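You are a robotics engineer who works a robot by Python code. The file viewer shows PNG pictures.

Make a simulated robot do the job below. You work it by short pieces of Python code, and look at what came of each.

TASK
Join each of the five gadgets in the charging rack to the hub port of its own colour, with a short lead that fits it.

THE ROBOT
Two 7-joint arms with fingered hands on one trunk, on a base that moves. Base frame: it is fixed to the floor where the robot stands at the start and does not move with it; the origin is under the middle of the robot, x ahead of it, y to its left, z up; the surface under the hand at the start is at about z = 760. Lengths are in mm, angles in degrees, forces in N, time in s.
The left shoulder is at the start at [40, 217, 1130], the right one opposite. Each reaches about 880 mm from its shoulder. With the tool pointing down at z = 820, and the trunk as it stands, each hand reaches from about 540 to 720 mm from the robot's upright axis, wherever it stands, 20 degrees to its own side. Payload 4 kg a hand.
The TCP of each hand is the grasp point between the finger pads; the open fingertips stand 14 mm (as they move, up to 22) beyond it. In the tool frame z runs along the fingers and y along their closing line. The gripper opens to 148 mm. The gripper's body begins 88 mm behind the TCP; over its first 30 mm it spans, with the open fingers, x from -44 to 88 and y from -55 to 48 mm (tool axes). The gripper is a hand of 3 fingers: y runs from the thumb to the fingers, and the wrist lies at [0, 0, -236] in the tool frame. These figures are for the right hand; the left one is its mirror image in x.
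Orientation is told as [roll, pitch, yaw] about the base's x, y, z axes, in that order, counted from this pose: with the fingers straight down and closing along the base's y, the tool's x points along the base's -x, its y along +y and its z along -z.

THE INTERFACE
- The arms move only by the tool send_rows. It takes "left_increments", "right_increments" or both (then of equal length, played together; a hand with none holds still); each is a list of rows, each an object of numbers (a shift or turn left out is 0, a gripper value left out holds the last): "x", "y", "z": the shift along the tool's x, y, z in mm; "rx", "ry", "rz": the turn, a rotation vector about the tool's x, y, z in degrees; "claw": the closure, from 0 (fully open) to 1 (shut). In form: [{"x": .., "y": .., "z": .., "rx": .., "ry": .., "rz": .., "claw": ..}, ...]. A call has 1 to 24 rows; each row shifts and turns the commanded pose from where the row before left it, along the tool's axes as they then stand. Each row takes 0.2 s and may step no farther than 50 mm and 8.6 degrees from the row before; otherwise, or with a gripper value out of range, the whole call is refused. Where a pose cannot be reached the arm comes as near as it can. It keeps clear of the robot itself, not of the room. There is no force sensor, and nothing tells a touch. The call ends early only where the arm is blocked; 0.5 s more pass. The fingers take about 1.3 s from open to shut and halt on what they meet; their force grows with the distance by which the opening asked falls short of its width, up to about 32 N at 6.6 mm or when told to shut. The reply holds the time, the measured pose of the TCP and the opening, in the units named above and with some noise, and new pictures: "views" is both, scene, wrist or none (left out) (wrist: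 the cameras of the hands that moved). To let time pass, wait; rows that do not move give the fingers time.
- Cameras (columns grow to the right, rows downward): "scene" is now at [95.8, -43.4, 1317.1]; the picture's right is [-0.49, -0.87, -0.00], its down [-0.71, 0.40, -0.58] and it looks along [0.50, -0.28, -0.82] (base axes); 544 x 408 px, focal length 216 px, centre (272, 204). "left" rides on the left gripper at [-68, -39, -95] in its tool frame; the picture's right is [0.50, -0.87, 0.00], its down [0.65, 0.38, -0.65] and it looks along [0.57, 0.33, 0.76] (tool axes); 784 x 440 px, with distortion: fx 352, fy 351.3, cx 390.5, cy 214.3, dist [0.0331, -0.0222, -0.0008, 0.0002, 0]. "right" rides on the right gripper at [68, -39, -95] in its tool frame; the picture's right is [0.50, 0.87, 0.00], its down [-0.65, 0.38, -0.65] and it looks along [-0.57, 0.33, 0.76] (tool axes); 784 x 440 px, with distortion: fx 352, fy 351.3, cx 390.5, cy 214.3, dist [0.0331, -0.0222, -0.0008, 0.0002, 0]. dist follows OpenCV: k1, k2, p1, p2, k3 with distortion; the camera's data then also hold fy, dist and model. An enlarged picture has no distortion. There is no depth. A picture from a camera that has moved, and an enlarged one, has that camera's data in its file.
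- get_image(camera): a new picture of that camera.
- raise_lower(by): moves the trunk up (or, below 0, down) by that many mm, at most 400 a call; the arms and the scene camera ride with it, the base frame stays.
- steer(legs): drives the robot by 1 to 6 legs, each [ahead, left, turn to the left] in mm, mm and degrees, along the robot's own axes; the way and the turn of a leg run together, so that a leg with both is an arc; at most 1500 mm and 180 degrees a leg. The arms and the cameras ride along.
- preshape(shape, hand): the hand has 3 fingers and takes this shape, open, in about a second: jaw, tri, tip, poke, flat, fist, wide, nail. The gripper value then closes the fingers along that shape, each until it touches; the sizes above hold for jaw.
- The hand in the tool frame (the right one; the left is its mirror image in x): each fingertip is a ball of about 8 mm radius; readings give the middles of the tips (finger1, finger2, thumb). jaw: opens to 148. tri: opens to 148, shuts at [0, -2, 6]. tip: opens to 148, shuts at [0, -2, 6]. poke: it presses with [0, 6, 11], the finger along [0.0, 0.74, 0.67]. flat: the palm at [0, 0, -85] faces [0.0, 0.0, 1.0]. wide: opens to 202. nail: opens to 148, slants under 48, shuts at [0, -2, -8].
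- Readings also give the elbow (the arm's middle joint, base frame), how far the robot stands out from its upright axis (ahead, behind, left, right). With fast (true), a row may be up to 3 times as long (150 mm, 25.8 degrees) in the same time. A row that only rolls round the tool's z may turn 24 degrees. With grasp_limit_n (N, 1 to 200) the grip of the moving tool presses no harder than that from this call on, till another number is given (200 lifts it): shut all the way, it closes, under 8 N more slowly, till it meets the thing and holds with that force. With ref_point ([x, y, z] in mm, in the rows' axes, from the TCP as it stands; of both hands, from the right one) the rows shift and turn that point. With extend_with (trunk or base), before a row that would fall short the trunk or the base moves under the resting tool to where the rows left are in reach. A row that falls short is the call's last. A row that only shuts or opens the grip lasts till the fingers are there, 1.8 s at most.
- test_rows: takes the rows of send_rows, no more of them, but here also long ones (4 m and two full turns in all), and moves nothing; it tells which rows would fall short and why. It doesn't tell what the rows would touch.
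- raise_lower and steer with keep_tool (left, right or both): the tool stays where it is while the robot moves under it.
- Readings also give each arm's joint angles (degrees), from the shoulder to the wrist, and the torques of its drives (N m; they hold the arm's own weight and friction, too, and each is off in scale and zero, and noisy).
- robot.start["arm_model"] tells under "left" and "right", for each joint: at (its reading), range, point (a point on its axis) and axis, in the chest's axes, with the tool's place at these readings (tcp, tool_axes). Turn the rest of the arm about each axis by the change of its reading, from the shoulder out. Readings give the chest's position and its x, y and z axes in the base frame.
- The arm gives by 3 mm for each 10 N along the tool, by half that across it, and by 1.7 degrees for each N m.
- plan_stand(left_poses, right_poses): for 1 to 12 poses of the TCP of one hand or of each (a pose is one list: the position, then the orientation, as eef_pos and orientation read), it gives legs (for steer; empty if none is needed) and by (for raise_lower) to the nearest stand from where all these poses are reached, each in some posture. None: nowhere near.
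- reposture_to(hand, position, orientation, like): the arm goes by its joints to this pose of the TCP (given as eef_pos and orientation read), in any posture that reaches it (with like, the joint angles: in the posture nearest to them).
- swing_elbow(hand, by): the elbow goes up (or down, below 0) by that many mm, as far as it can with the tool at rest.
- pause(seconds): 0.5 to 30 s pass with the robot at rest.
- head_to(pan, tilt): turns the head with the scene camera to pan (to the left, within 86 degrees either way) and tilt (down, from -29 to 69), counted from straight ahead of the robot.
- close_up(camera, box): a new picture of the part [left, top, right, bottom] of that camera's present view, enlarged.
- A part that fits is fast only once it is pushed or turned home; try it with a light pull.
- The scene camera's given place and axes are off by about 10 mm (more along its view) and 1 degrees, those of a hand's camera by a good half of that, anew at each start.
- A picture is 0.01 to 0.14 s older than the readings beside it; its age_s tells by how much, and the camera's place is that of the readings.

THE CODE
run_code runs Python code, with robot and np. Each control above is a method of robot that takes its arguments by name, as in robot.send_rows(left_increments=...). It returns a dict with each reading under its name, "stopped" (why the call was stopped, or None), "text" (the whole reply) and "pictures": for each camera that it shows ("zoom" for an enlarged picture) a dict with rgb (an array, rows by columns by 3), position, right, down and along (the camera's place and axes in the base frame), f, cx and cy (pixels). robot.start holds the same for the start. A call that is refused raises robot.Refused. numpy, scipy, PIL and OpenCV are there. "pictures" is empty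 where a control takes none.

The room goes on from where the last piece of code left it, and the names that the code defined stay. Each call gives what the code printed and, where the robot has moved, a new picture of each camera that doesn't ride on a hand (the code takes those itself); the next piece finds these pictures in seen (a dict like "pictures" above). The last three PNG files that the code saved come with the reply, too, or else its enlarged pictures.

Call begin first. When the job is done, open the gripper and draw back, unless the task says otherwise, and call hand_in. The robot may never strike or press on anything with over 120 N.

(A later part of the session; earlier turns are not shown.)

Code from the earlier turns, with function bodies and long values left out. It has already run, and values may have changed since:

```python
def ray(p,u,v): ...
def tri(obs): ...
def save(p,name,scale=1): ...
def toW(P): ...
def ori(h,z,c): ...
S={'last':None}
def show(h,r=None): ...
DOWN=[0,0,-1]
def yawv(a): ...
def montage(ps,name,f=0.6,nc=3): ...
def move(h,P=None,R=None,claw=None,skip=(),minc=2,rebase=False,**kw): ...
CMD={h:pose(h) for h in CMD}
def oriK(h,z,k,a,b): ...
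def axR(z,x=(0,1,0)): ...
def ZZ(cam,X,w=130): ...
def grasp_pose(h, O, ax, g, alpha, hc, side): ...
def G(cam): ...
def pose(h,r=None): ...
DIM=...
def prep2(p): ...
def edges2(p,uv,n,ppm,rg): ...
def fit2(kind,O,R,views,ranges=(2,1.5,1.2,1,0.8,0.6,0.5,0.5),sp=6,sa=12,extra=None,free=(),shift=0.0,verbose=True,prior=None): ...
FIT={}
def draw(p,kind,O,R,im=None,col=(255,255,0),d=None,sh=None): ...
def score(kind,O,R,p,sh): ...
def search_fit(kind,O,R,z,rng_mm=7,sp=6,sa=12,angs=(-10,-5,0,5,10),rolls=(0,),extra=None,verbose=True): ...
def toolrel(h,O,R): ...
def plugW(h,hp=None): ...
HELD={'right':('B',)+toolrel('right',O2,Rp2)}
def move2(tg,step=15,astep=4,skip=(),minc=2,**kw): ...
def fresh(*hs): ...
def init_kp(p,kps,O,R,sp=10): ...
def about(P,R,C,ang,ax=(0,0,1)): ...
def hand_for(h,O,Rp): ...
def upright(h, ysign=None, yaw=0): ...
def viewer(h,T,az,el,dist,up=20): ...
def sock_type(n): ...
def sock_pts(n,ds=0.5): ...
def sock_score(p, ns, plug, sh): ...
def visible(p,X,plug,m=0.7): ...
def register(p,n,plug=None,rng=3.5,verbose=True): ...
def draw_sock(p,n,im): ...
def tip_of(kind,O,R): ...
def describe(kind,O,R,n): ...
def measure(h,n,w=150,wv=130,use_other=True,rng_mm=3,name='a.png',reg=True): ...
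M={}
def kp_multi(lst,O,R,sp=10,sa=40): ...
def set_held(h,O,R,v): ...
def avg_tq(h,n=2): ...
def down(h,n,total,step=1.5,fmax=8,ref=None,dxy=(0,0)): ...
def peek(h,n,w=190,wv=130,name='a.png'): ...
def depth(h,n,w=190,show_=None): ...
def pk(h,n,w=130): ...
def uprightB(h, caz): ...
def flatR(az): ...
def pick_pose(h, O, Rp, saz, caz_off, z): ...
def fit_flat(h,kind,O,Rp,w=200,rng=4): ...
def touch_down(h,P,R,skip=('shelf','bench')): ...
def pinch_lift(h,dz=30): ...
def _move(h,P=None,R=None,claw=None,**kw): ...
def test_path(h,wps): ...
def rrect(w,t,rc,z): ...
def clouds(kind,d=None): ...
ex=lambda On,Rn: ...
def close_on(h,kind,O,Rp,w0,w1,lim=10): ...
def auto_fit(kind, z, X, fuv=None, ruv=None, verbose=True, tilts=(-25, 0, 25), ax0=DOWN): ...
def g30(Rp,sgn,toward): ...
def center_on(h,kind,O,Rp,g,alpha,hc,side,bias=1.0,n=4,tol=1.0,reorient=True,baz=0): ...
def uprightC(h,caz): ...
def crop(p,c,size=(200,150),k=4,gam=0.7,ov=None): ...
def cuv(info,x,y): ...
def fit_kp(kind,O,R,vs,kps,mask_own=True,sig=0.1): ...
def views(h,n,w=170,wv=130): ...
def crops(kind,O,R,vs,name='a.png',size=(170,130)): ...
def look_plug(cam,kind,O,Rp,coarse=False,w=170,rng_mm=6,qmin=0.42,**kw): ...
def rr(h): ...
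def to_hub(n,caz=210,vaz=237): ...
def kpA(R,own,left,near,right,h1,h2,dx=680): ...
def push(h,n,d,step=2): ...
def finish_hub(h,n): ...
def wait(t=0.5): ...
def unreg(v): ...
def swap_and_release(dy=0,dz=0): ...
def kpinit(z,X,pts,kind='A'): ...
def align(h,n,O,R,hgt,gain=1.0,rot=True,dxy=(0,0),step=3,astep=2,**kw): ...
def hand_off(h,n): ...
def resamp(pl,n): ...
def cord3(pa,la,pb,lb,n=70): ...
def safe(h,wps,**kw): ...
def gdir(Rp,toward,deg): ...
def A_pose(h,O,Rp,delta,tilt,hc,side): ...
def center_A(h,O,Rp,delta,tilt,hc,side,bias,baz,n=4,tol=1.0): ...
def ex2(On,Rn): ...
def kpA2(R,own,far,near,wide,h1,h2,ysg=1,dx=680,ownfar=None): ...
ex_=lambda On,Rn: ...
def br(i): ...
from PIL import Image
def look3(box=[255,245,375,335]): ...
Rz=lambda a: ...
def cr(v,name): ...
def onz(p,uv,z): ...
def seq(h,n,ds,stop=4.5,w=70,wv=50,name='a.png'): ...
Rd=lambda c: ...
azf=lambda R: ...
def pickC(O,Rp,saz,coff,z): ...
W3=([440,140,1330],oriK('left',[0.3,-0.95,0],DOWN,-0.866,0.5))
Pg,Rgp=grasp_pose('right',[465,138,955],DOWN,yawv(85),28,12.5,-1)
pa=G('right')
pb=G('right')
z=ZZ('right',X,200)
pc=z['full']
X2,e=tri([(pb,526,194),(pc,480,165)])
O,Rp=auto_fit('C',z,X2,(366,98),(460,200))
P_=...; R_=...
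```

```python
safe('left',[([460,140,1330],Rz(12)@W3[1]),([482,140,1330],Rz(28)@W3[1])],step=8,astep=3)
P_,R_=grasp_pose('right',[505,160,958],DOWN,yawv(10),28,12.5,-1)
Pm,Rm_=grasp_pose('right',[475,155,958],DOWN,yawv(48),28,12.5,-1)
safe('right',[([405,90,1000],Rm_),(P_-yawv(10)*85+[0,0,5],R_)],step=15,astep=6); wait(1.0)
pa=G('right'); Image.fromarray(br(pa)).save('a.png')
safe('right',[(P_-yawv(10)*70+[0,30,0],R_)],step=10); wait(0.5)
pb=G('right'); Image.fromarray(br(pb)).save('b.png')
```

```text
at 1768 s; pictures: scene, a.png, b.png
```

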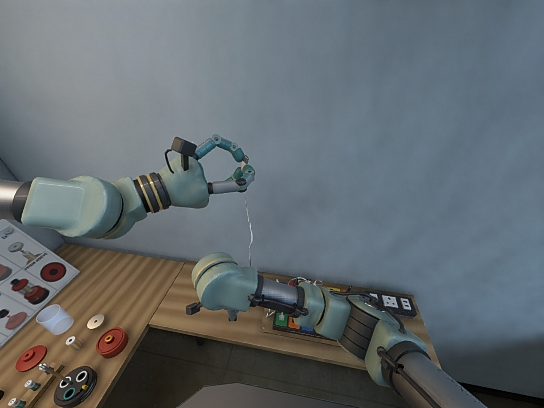

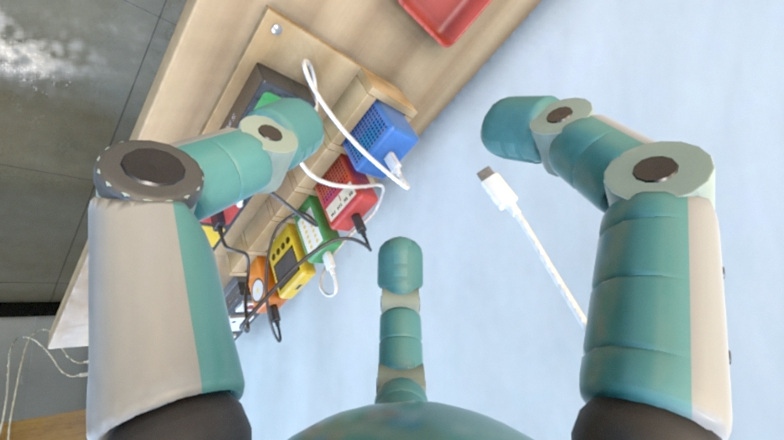

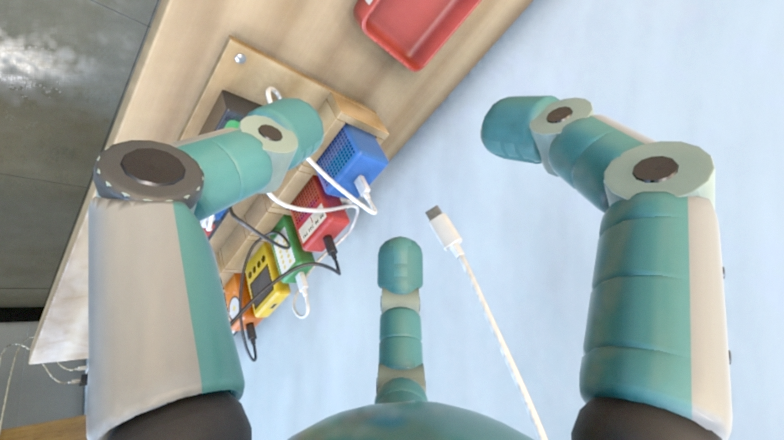

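```python
X,e=tri([(pa,500,191),(pb,446,231)]); print(X,e)
zb=ZZ('right',X,170)
safe('right',[(CMD['right'][0]+[10,-40,0],R_)],step=10); wait(0.8)
za=ZZ('right',X,170)
O,Rp=auto_fit('C',zb,X)
O,Rp=fit2('C',O,Rp,[za,zb],ranges=(3,2.5,2,1.5,1.2,1,0.8,0.6,0.5),shift=1.0)
montage([draw(za,'C',O,Rp),draw(zb,'C',O,Rp)],'a.png',1,2); print(gdir(Rp,yawv(10),-12))
```

```text
[497.06 153.58 971.01] [0.53, 0.53]
104 [499.  152.1 960.8] [-0.04  0.01 -1.  ] x az 65
104 [499.1 152.1 960.8] [-0.04  0.01 -1.  ] x az 65
104 [499.1 152.1 960.7] [-0.04  0.01 -1.  ] x az 65
104 [499.  152.1 960.8] [-0.04  0.01 -1.  ] x az 66
fit [(104, 149)] O [499.08 152.11 960.77] axis [-0.04  0.01 -1.  ] x [ 0.41  0.91 -0.01]
fit [(80, 126), (93, 149)] O [502.55 150.2  958.56] axis [-0.05  0.01 -1.  ] x [ 0.41  0.91 -0.02] [[0.28, -0.09], [-0.28, 0.09]]
[ 0.8  -0.59 -0.04]
at 1771 s; pictures: scene, a.png
```

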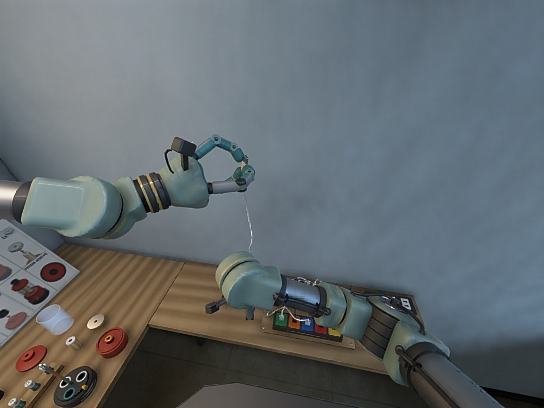

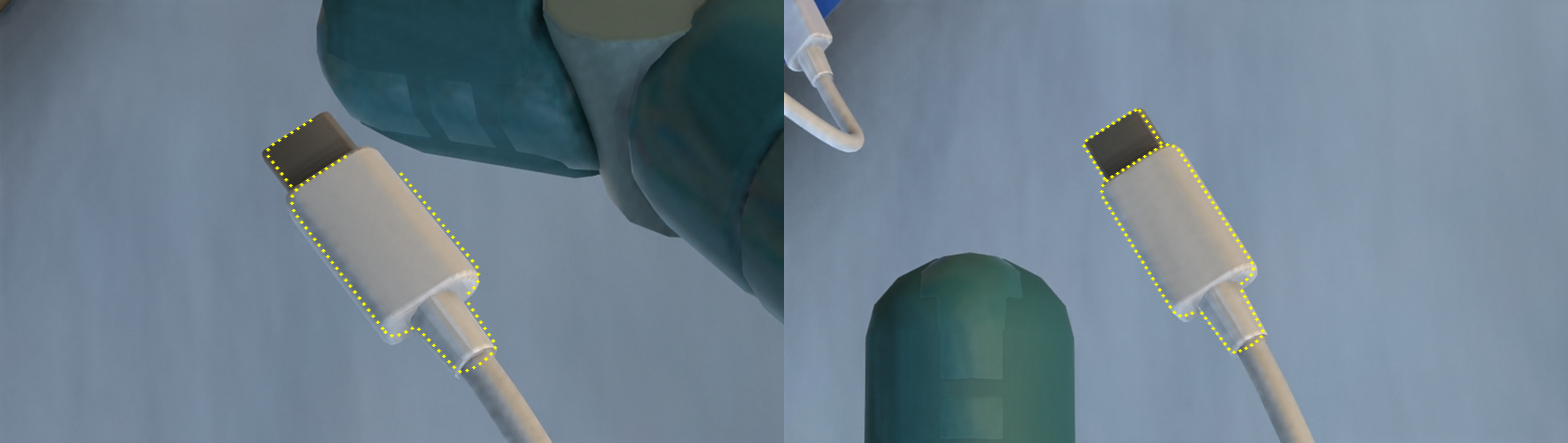

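```python
res=[]
for xa in (50,70,90,105,120,135):
    o,r_=fit2('C',X+[0,0,-10],axR(DOWN,yawv(xa)),[za,zb],ranges=(4,3,2.5,2,1.5,1.2,1,0.8,0.6,0.5),shift=1.5,verbose=False)
    res.append((FIT['q'],o,r_)); print(xa,FIT['good'],o.round(1),r_[:,2].round(2),round(np.degrees(np.arctan2(r_[1,0],r_[0,0]))%180))
_,O,Rp=max(res,key=lambda t:t[0])
montage([draw(za,'C',O,Rp),draw(zb,'C',O,Rp),br(za),br(zb)],'a.png',1,2)
```

```text
50 [(82, 125), (93, 149)] [502.5 150.2 958.5] [-0.05  0.01 -1.  ] 65
70 [(80, 126), (94, 149)] [502.5 150.2 958.6] [-0.05  0.01 -1.  ] 66
90 [(81, 126), (96, 149)] [502.4 150.2 958.6] [-0.05  0.   -1.  ] 66
105 [(81, 126), (96, 149)] [502.5 150.2 958.6] [-0.05  0.   -1.  ] 67
120 [(81, 125), (95, 149)] [502.5 150.3 958.6] [-0.05  0.01 -1.  ] 70
135 [(80, 124), (94, 149)] [502.6 150.2 958.4] [-0.05  0.   -1.  ] 70
at 1771 s; pictures: a.png
```

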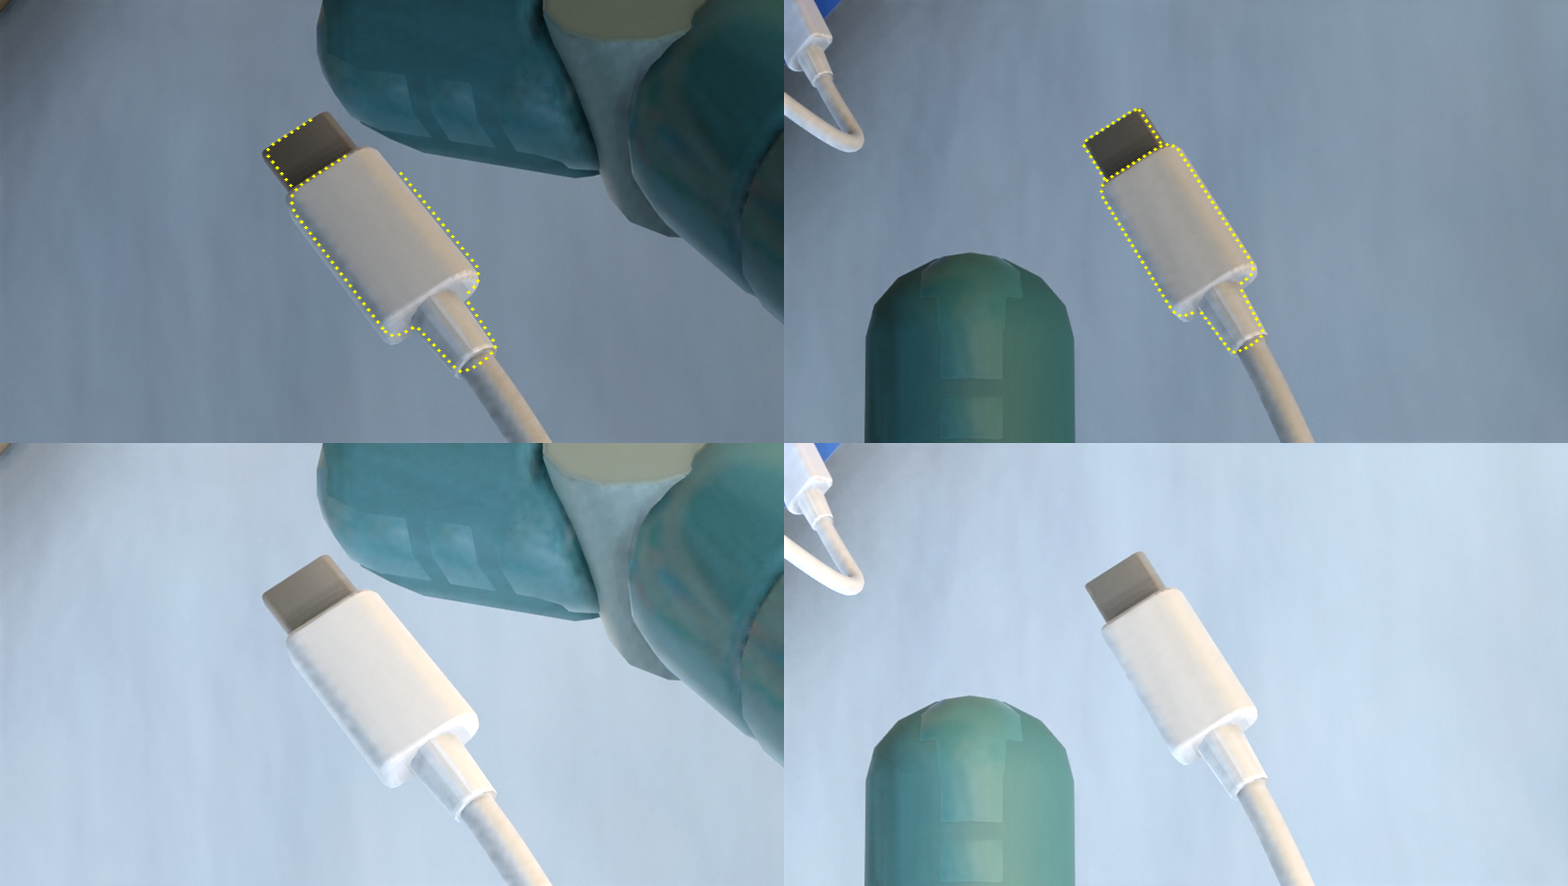

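```python
safe('right',[([400,120,1010],R_),([390,60,1020],Rm_)],step=15,astep=6)
safe('left',[([460,140,1330],Rz(12)@W3[1]),([440,140,1330],Rz(-10)@W3[1])],step=8,astep=3)
P_,R_=grasp_pose('right',[460,135,960],DOWN,yawv(106),28,12.5,-1)
safe('right',[([440,30,1020],Rgp),(P_-yawv(106)*70+[-15,0,10],R_)],step=15,astep=6); wait(1.5)
pa=G('right'); Image.fromarray(br(pa)).save('a.png')
```

```text
at 1783 s; pictures: scene, a.png
```

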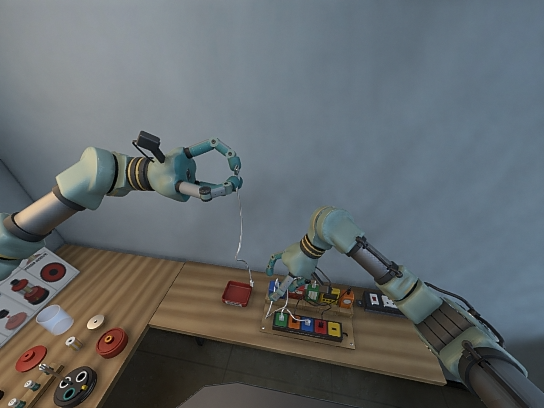

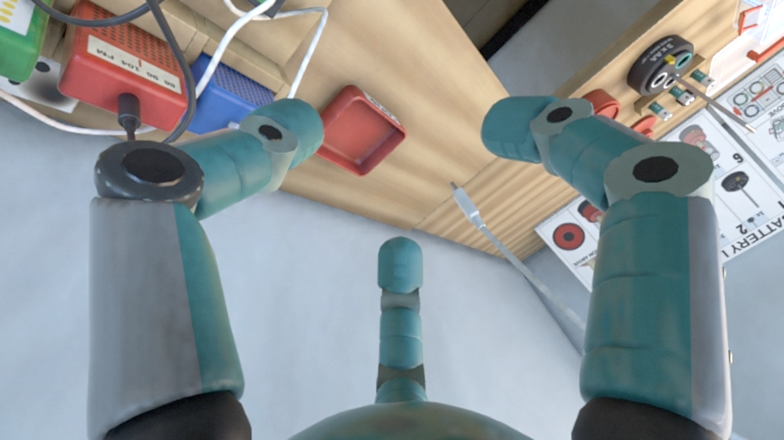

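```python
o_,d_=ray(pa,466,204); X=o_+d_*((970-o_[2])/d_[2]); print(X)
za=ZZ('right',X,150)
safe('right',[(CMD['right'][0]+[-40,5,0],R_)],step=10); wait(0.8)
zb=ZZ('right',X,170)
res=[]
for xa in (0,30,60,90,120,150):
    o,r_=auto_fit('C',za,X,verbose=False,tilts=(0,)) if xa==0 and False else (X+[0,0,-10],axR(DOWN,yawv(xa)))
    o,r_=search_fit('C',o,r_,za,rng_mm=4,verbose=False)
    o,r_=fit2('C',o,r_,[za,zb],ranges=(5,4,3,2.5,2,1.5,1.2,1,0.8,0.6,0.5),shift=1.5,verbose=False)
    res.append((FIT['q'],o,r_)); print(xa,FIT['good'],o.round(1),r_[:,2].round(2),round(np.degrees(np.arctan2(r_[1,0],r_[0,0]))%180))
_,O,Rp=max(res,key=lambda t:t[0])
montage([draw(za,'C',O,Rp),draw(zb,'C',O,Rp),br(za),br(zb)],'a.png',1,2)
```

```text
[464.91 141.43 970.  ]
0 [(99, 130), (51, 87)] [468.9 151.3 955.7] [ 0.01 -0.04 -1.  ] 61
30 [(90, 123), (45, 65)] [466.1 143.5 960.6] [ 0.04  0.11 -0.99] 64
60 [(90, 123), (44, 65)] [466.1 143.5 960.6] [ 0.04  0.11 -0.99] 64
90 [(57, 111), (16, 68)] [463.9 139.2 964.5] [ 0.04  0.26 -0.97] 85
120 [(80, 135), (29, 99)] [467.4 144.8 957.4] [-0.08 -0.4  -0.91] 93
150 [(83, 135), (28, 99)] [467.6 145.6 957.1] [-0.08 -0.37 -0.92] 93
at 1785 s; pictures: scene, a.png
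```

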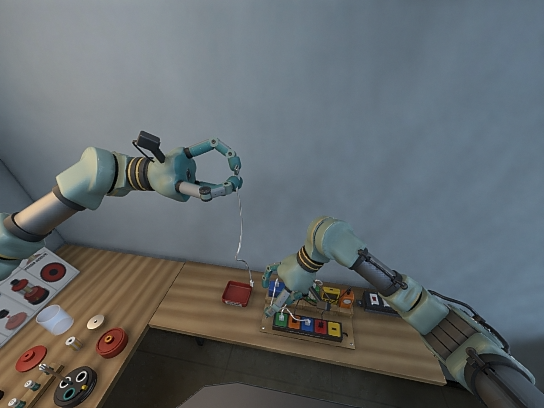

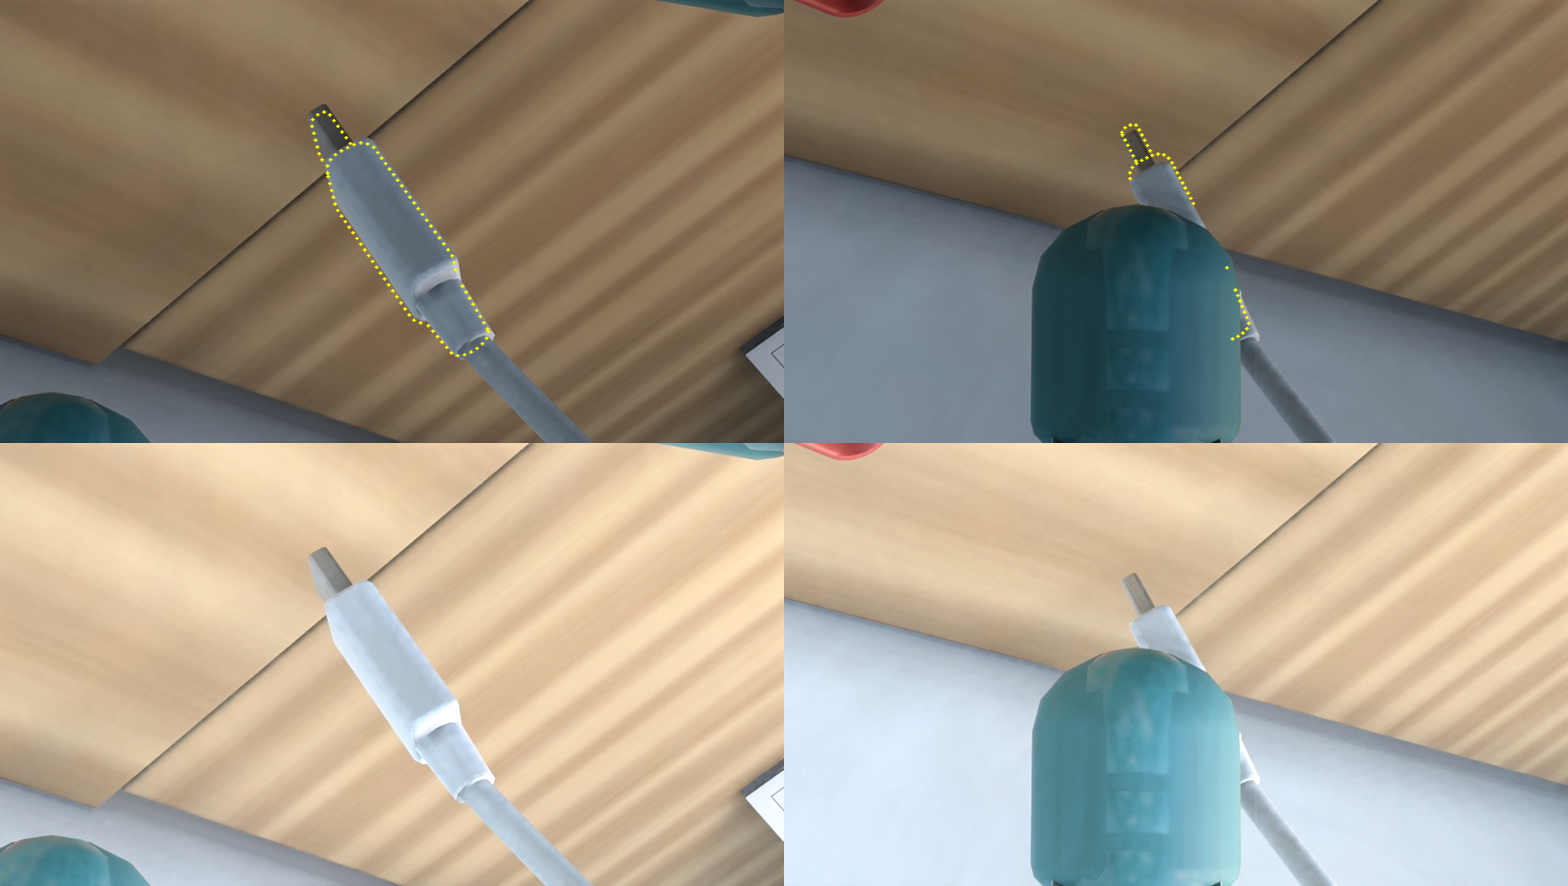

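```python
safe('right',[(CMD['right'][0]+[30,-20,5],R_)],step=10)
safe('left',[([430,140,1330],Rz(-30)@W3[1])],step=8,astep=3); print(toW(S['last']['left_elbow']))
Og=np.array([430,140,0])+Rz(-20)@(np.array([466,144,960.])-[440,140,0]); Rq=Rz(-20)@axR(DOWN,yawv(63)); g=gdir(Rq,yawv(110),-12); print(Og,g)
P_,R_=grasp_pose('right',Og,DOWN,g,28,12.5,-1)
safe('right',[(P_-g*60+[0,0,5],R_)],step=12,astep=5); wait(1.5); print(toW(S['last']['right_elbow']))
z,O,Rp=look_plug('right','C',Og,Rq,coarse=True); montage([draw(z,'C',O,Rp),br(z)],'a.png',1,2); Image.fromarray(br(z['full'])).save('b.png')
```

```text
[ 287.37  414.67 1127.7 ]
[455.8  134.87 960.  ] [-0.52  0.86  0.  ]
[ 356.42 -216.93 1129.1 ]
look q 0.75 [450.6 132.8 960.9] [ 0.01  0.   -1.  ] x az 64
at 1791 s; pictures: scene, a.png, b.png
```

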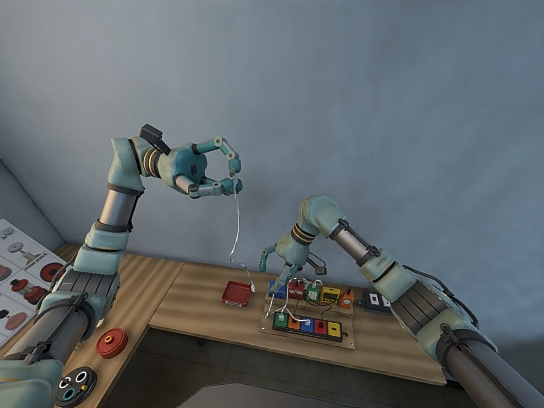

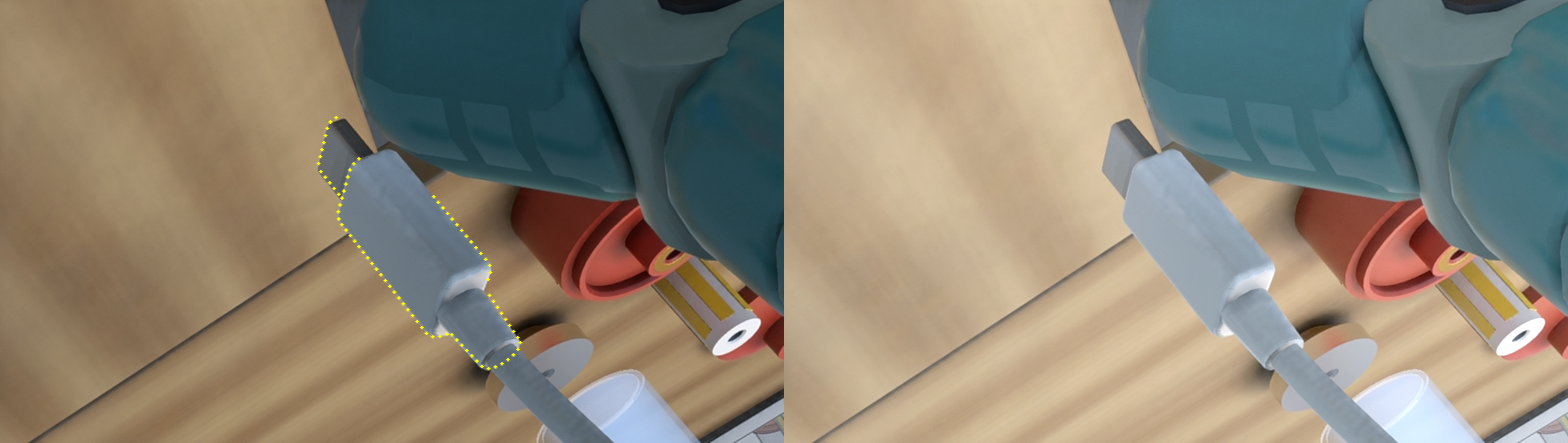

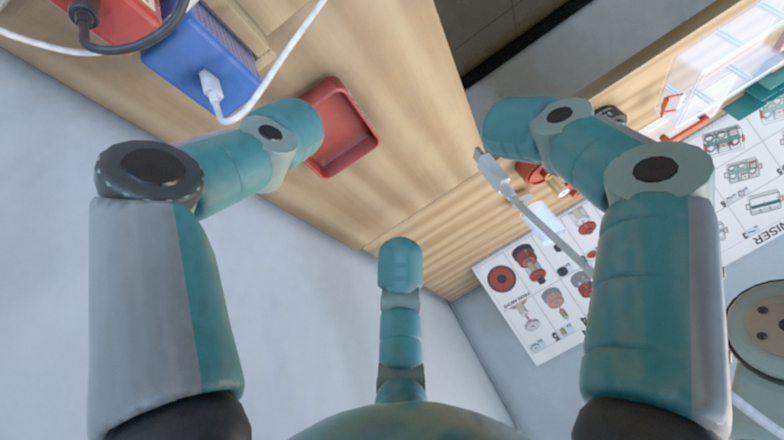

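```python
safe('left',[([392,140,1330],Rz(-25)@W3[1])],step=5,astep=3)
Og=O+[-38,0,0]; g=gdir(Rp,yawv(130),-12); print(g)
P_,R_=grasp_pose('right',Og,DOWN,g,28,12.5,-1)
safe('right',[(P_-g*50+[0,0,3],R_)],step=10,astep=4); wait(2.0); print(toW(S['last']['right_elbow']), pose('right')[0]-pose('right')[1][:,2]*236)
z,O,Rp=look_plug('right','C',Og,Rp,coarse=True); montage([draw(z,'C',O,Rp),br(z)],'a.png',1,2); Image.fromarray(br(z['full'])).save('b.png')
```

```text
[-0.79  0.61 -0.  ]
[ 360.63 -181.31 1139.5 ] [ 541.34   29.89 1191.08]
look q 0.71 [413.9 131.  962.5] [ 0.01  0.   -1.  ] x az 63
at 1797 s; pictures: scene, a.png, b.png
```

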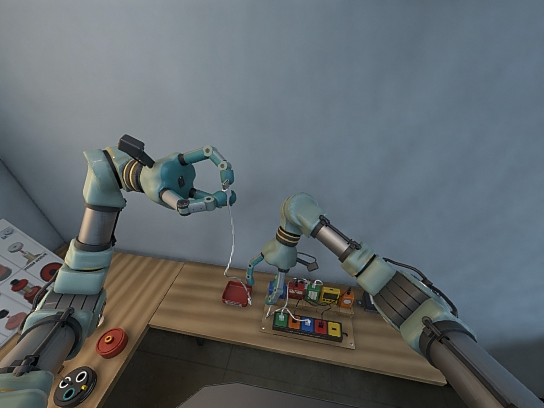

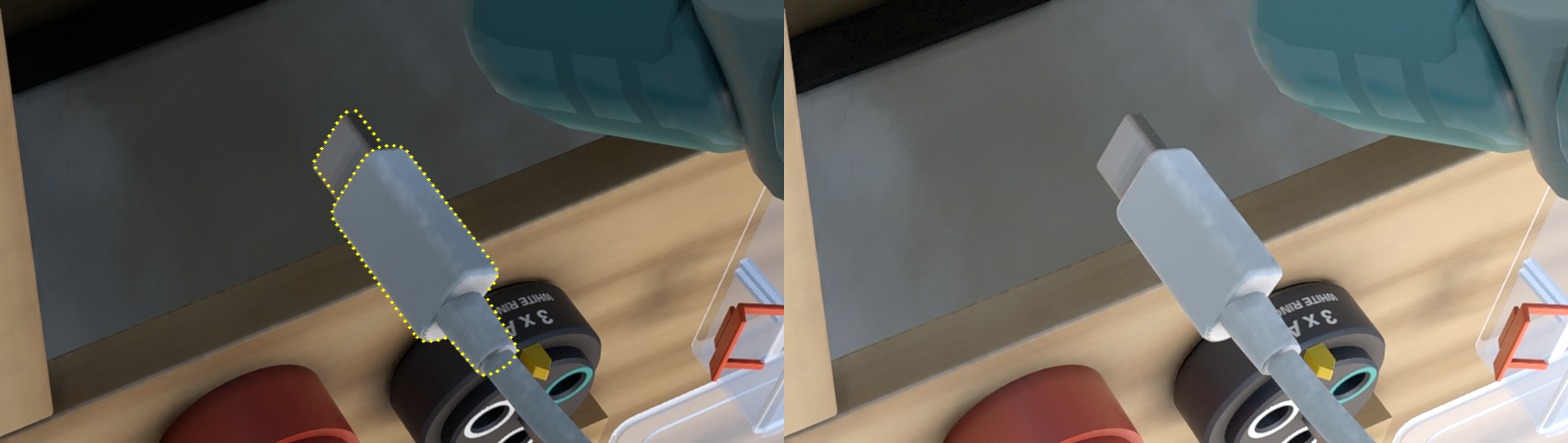

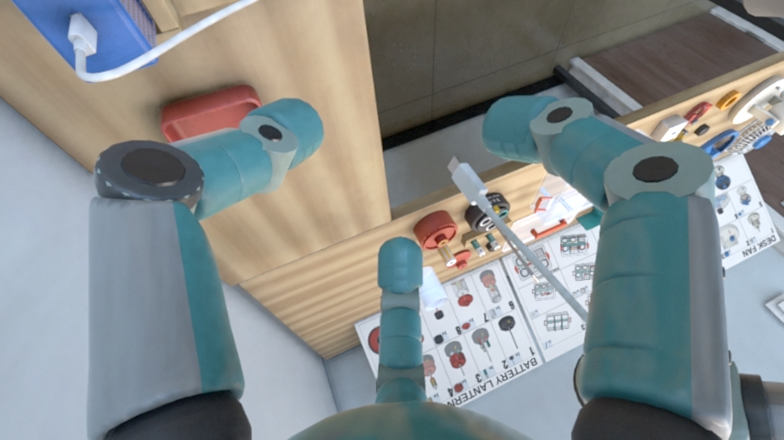

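```python
g=gdir(Rp,yawv(140),-12)
P_,R_=grasp_pose('right',O,Rp[:,2],g,28,12.5,-1)
move('right',P_-g*18,R_,step=6,astep=3); wait(1.0)
z,O,Rp=look_plug('right','C',O,Rp)
z,O,Rp=center_on('right','C',O,Rp,g,28,12.5,-1,bias=1.6)
montage([draw(z,'C',O,Rp),br(z['full'])],'a.png',1,2)
```

```text
look q 0.75 [414.3 131.6 962.9] [ 0.01 -0.01 -1.  ] x az 64
off [-13.9  14.4  -1.7]
look q 0.82 [414.9 132.  962.4] [ 0.01 -0.   -1.  ] x az 63
off [-0.4 -0.4 -0.5]
tips in plug frame [[-29.2, -26.0, -23.1], [39.6, -11.7, -21.9], [-5.8, 33.0, 5.8]] mean [  1.5  -1.6 -13.1] | tilt 28.3 o [ 4.2 -6.2 16.7] ax [ 0.24 -0.41  0.88] x [-0.94 -0.33  0.1 ]
at 1803 s; pictures: scene, a.png
```

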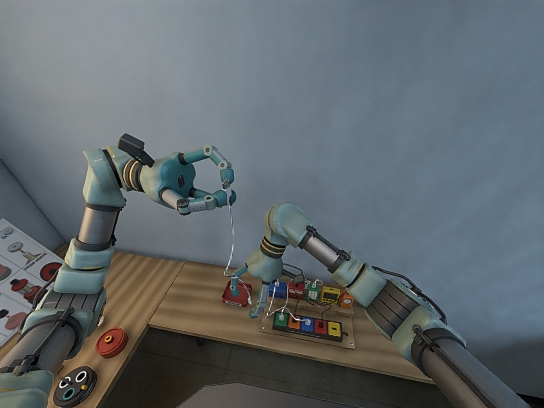

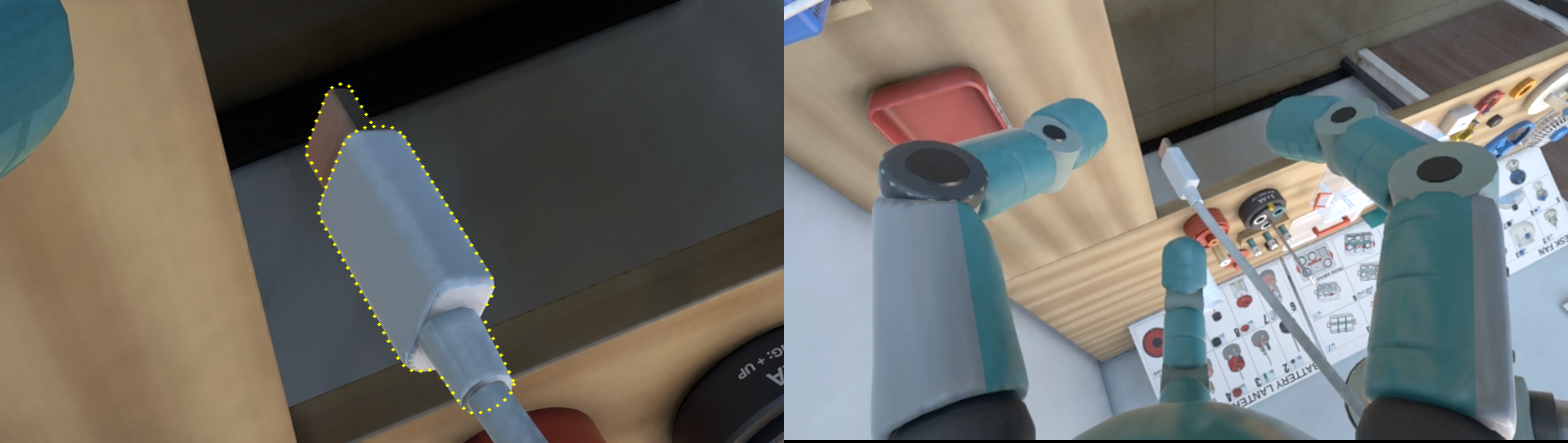

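```python
z,O2,R2=close_on('right','C',O,Rp,65,27,lim=8); print(rr('right')); print(HELD['right'])
```

```text
1.4 [[9.3, 6.6, 6.0], [-5.7, 4.3, 5.6], [0.7, -8.9, 5.8]]
0.5 [[8.1, 5.2, 6.1], [-4.6, 3.1, 6.5], [0.2, -8.8, 5.1]]
fit [(36, 52)] O [408.58 130.14 963.05] axis [-0.32  0.22 -0.92] x [0.21 0.96 0.15]
tips in plug frame [[1.4, -8.3, -12.5], [11.7, -0.5, -12.3], [1.9, 7.8, -12.5]] mean [  5.   -0.3 -12.4] | tilt 5.4 o [ 7.  -0.4 17.9] ax [ 0.07 -0.06  1.  ] x [-1.   -0.04  0.07]
(0.5, [9.6, 5.5, 8.8], [6.1, 6.5, 5.1])
('C', array([ 5.92, -3.84, 17.92]), array([[-0.89, -0.46,  0.03],
       [ 0.46, -0.88, -0.09],
       [ 0.07, -0.06,  1.  ]]))
at 1812 s; pictures: scene, a.png
```

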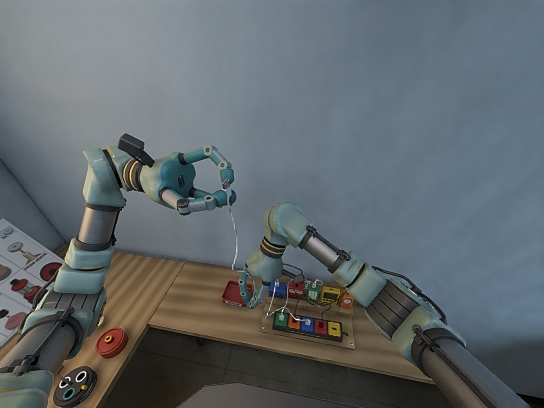

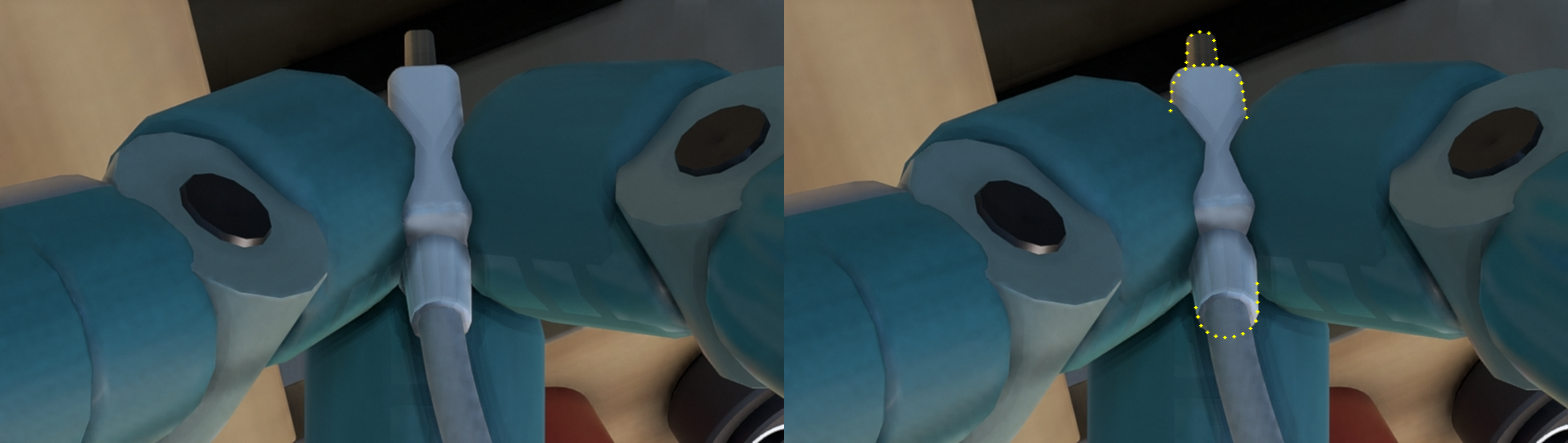

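```python
fresh(); d=np.array([0,30,20])
Rr=ori('right',[0,0.2,-0.98],yawv(215)); Rl=oriK('left',[0.3,-0.8,-0.5],[0,-0.5,-0.8],-0.866,0.5); RL=ori('left',[0,-0.5,-0.866],[-0.866,0.433,-0.25])
print(test_path('left',[(d+[440,290,1200],W3[1]),(d+[450,230,1050],Rl),(d+[440,225,990],RL),(d+[440,205,925],RL)]))
print(test_path('right',[(d+[450,70,1110],Rr),(d+[450,70,1210],Rr)]))
```

```text
every row is in reach
every row is in reach
at 1812 s; pictures: scene
```

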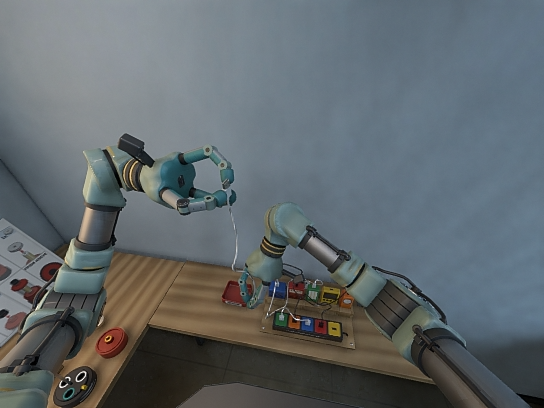

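```python
r=move2({'left':(d+[440,290,1200],W3[1]),'right':(d+[450,70,1110],Rr)},step=12); show('left'); show('right')
b,pa,pb=swap_and_release(30,20); print(rr('right'))
```

```text
left P [ 438.8  320.5 1219.1] z [ 0.3  -0.95 -0.  ] c [-0.48 -0.15  0.86] w 19.3 q [  17   43   22  100  158 -103   71] stop None
right P [ 448.9  101.6 1129.1] z [-0.    0.19 -0.98] c [-0.82 -0.56 -0.11] w 0.0 q [  85    4  -72   93  126 -119   33] stop None
left P [ 440.   320.2 1220.8] z [ 0.3  -0.95 -0.  ] c [-0.48 -0.15  0.86] w 18.7 q [  18   44   21   99  158 -103   71] stop None
right P [ 449.4   99.7 1129.3] z [-0.    0.2  -0.98] c [-0.83 -0.55 -0.11] w 0.0 q [  85    4  -72   93  126 -119   34] stop None
left P [ 450.3  260.5 1071.4] z [ 0.31 -0.81 -0.5 ] c [ 0.03 -0.52  0.85] w 18.5 q [ 14  46   4 110 127 -96  94] stop None
right P [ 450.    99.7 1230.5] z [-0.    0.2  -0.98] c [-0.83 -0.55 -0.11] w 0.2 q [  98    4  -71   88  140 -121   34] stop None
left P [439.1 234.2 945.7] z [-0.01 -0.5  -0.87] c [-0.87  0.44 -0.24] w 90.4 q [  24   32  -10  104  121 -137   -8] stop None
(0.9, [8.2, 4.7, 8.8], [6.1, 5.8, 5.1])
at 1837 s; pictures: scene, a.png
```

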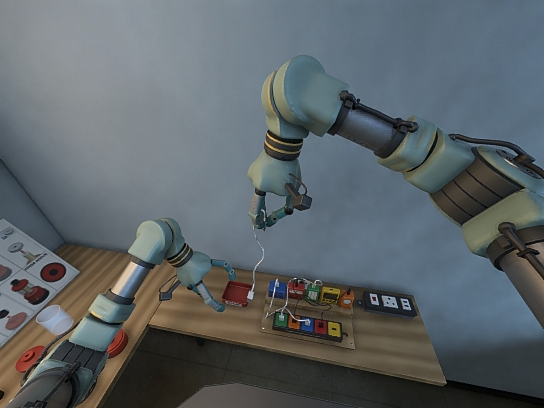

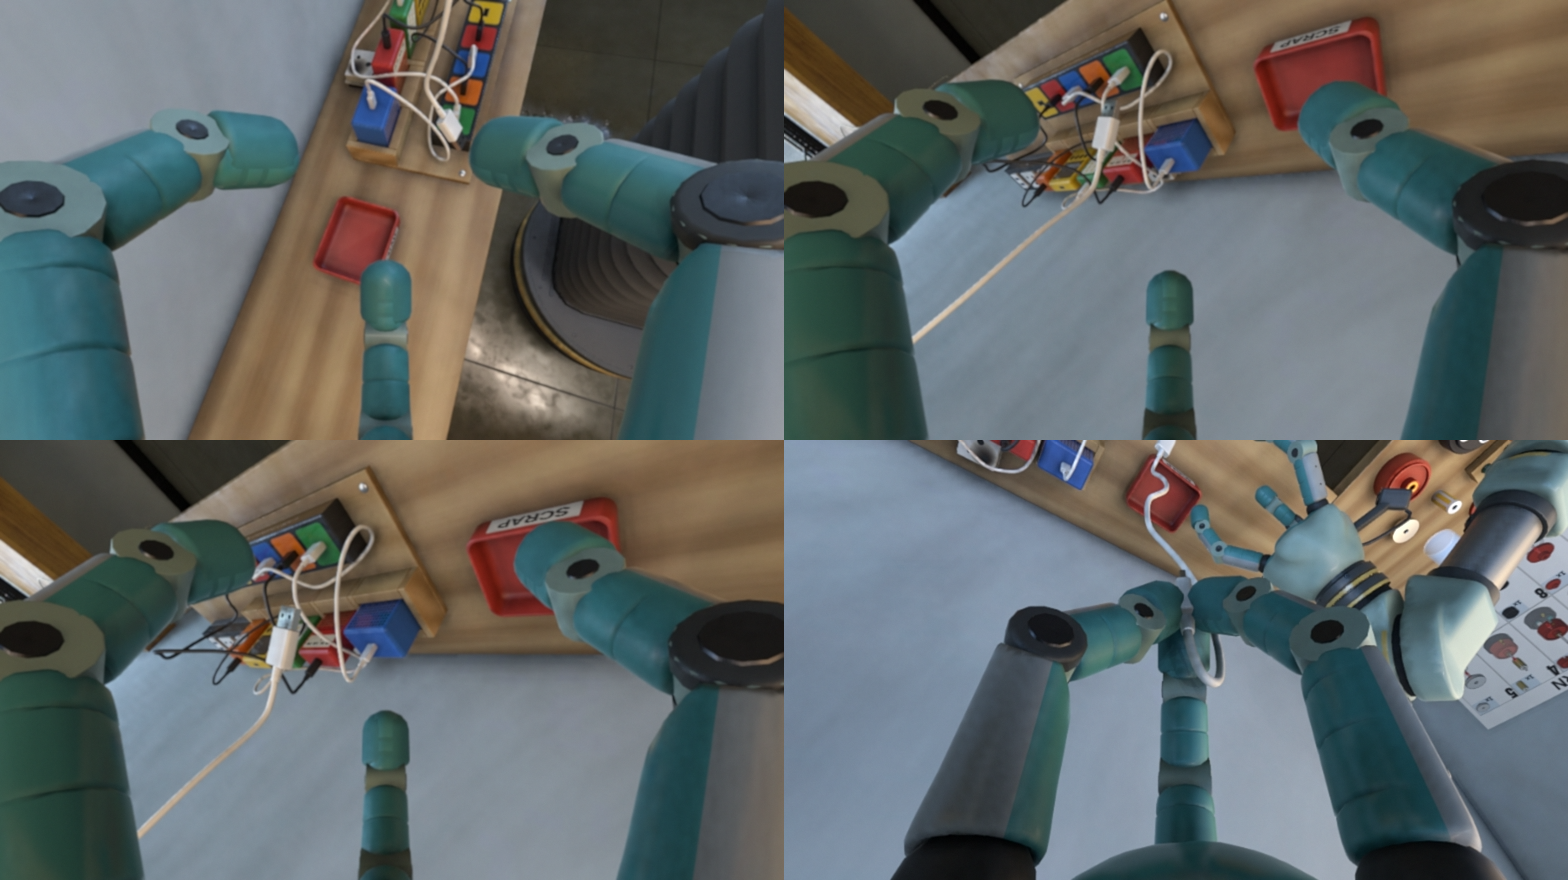

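```python
X,e=tri([(pa,322,132),(pb,283,210)]); print(X,e)
z=ZZ('left',X,150); im,inf=crop(dict(z,rgb=br(z)),np.array([392,221.]),(500,440),2); Image.fromarray(im).save('a.png'); M['inf']=inf; print(DIM['A'])
```

```text
[449.05 152.99 939.01] [0.54, 0.54]
{'W': 15, 'T': 7.2, 'L': 21.1, 'f': 1.05, 'w': 12.0, 't': 4.5, 'l': 12, 'r0': 4.8, 'r1': 4.15, 'lr': 7.8}
at 1837 s; pictures: a.png
```

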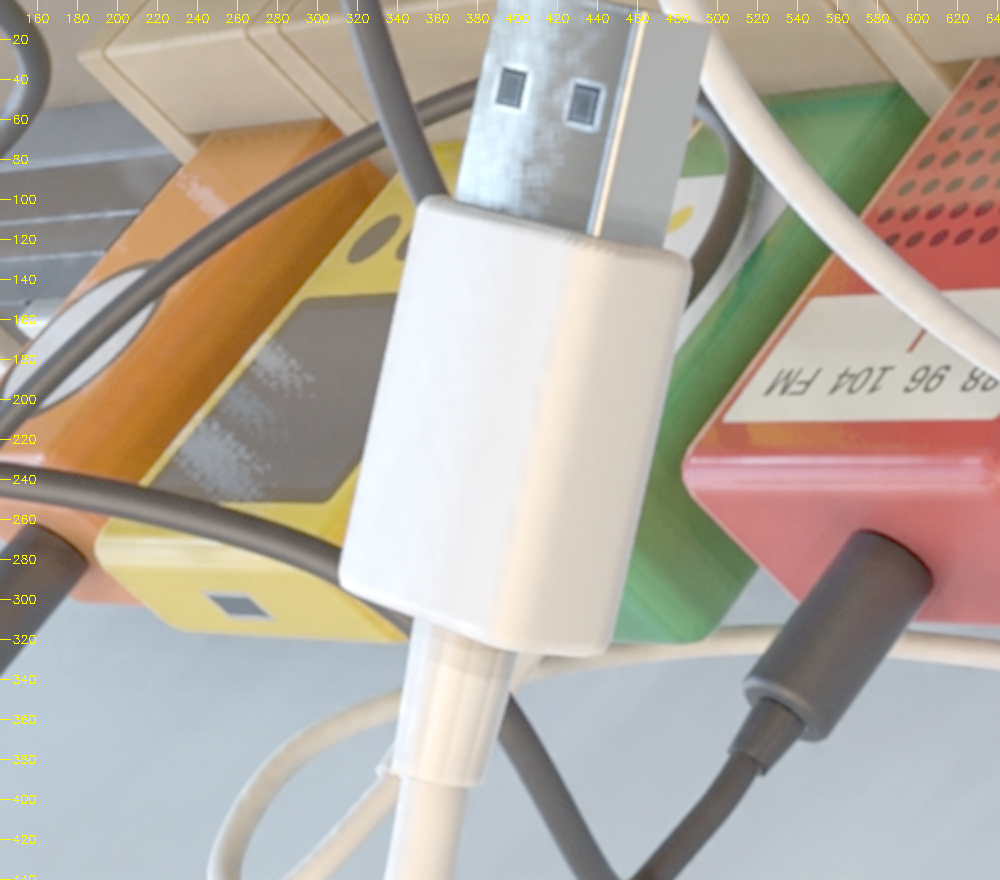

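```python
pts=[((-3.05,2.25,6.8),(397,44)),((3.05,2.25,6.8),(433,53)),((-7.2,3.3,-0.3),(353,101)),((7.2,3.3,-0.3),(432,124)),((-7.2,3.3,-20.8),(313,291)),((7.2,3.3,-20.8),(392,322)),((0,0,-28.9),(360,390)),((7.2,-3.3,-20.8),(444,324)),((7.2,-3.3,-0.3),(486,133))]
O,Rp=kpinit(z,X,pts)
z2=ZZ('left',X+[0,0,-4],200)
O,Rp=fit2('A',O,Rp,[z,z2]); save(draw(z2,'A',O,Rp),'a.png'); print('lean',np.degrees(np.arccos(-Rp[2,2])),'az',np.degrees(np.arctan2(Rp[1,2],Rp[0,2])),'normal',Rp[:,1])
```

```text
kp cost 10.7
kp cost 3.8
err 1.348050676886479
fit [(124, 182), (134, 195)] O [447.85 144.32 925.01] axis [-0.54  0.2  -0.81] x [-0.2  -0.97 -0.11]
lean 35.456387708199856 az 159.39343683957262 normal [-0.82  0.1   0.57]
at 1837 s; pictures: a.png
```

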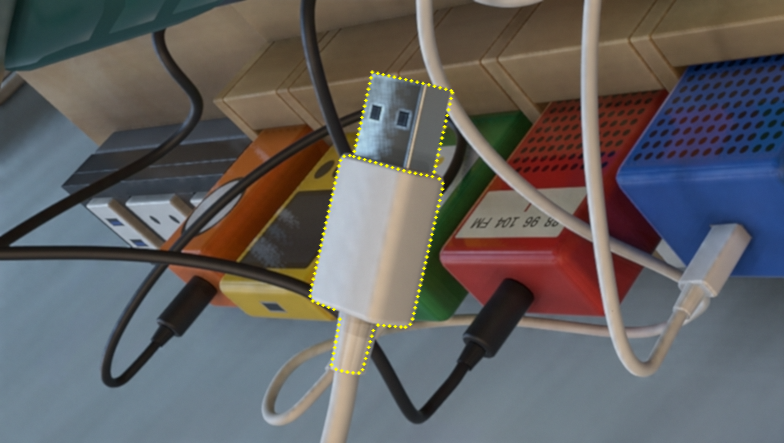

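```python
Pr,Rr0=CMD['right']
safe('left',[([440,300,960],CMD['left'][1])],step=15)
wps=[([465,130,1240],Rz(50)@Rr0),([480,160,1245],Rz(100)@Rr0)]; print(test_path('right',wps))
safe('right',wps,step=6,astep=4); wait(1.5); show('right'); print(rr('right'))
pa=G('left'); 
safe('left',[([445,255,930],CMD['left'][1])],step=15); wait(0.5); pb=G('left'); montage([br(pa),br(pb)],'a.png',1,2)
```

```text
every row is in reach
right P [ 477.9  157.7 1245.3] z [-0.19 -0.02 -0.98] c [ 0.65 -0.75 -0.11] w 0.5 q [ 106  -21  -79   35  162 -145  -72] stop None
(0.5, [9.6, 5.7, 7.4], [6.3, 6.0, 5.6])
at 1849 s; pictures: scene, a.png
```

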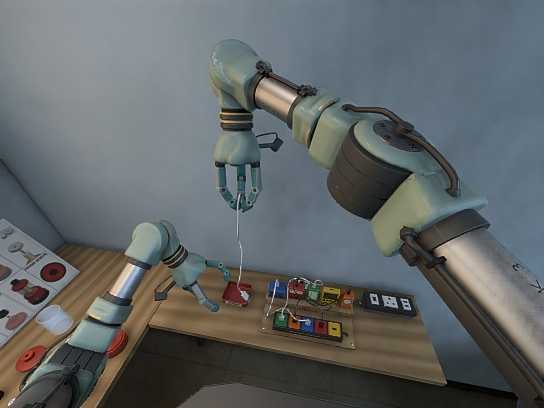

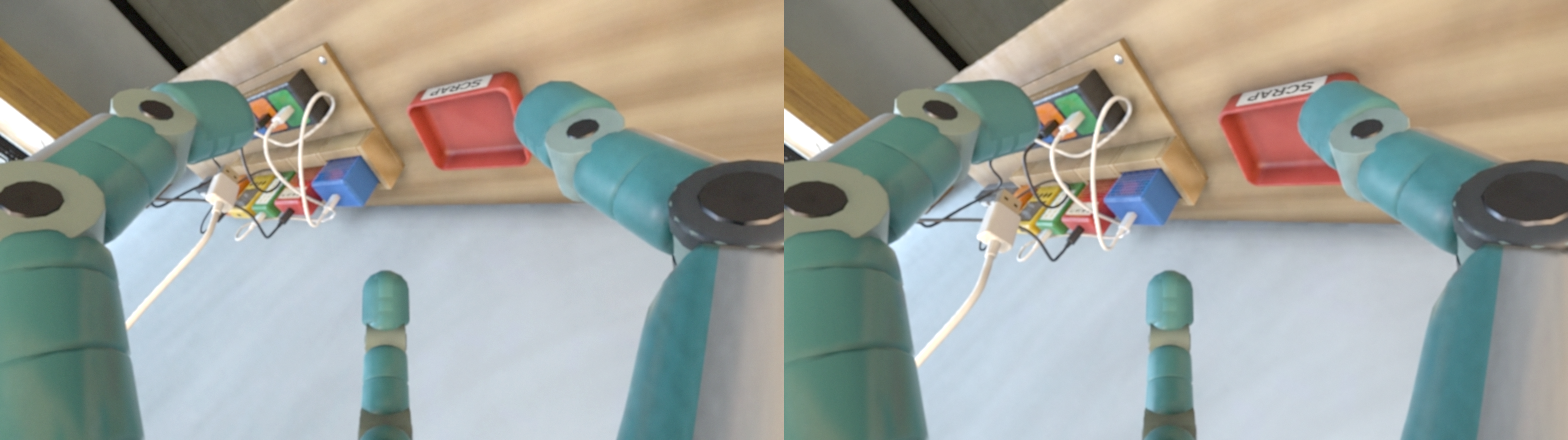

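```python
X,e=tri([(pa,222,193),(pb,214,225)]); print(X,e)
z=ZZ('left',X+[0,0,-3],170); im,inf=crop(dict(z,rgb=br(z)),np.array([392,221.]),(500,440),2); Image.fromarray(im).save('a.png')
```

```text
[443.87 141.84 943.52] [0.27, 0.27]
at 1849 s; pictures: a.png
```

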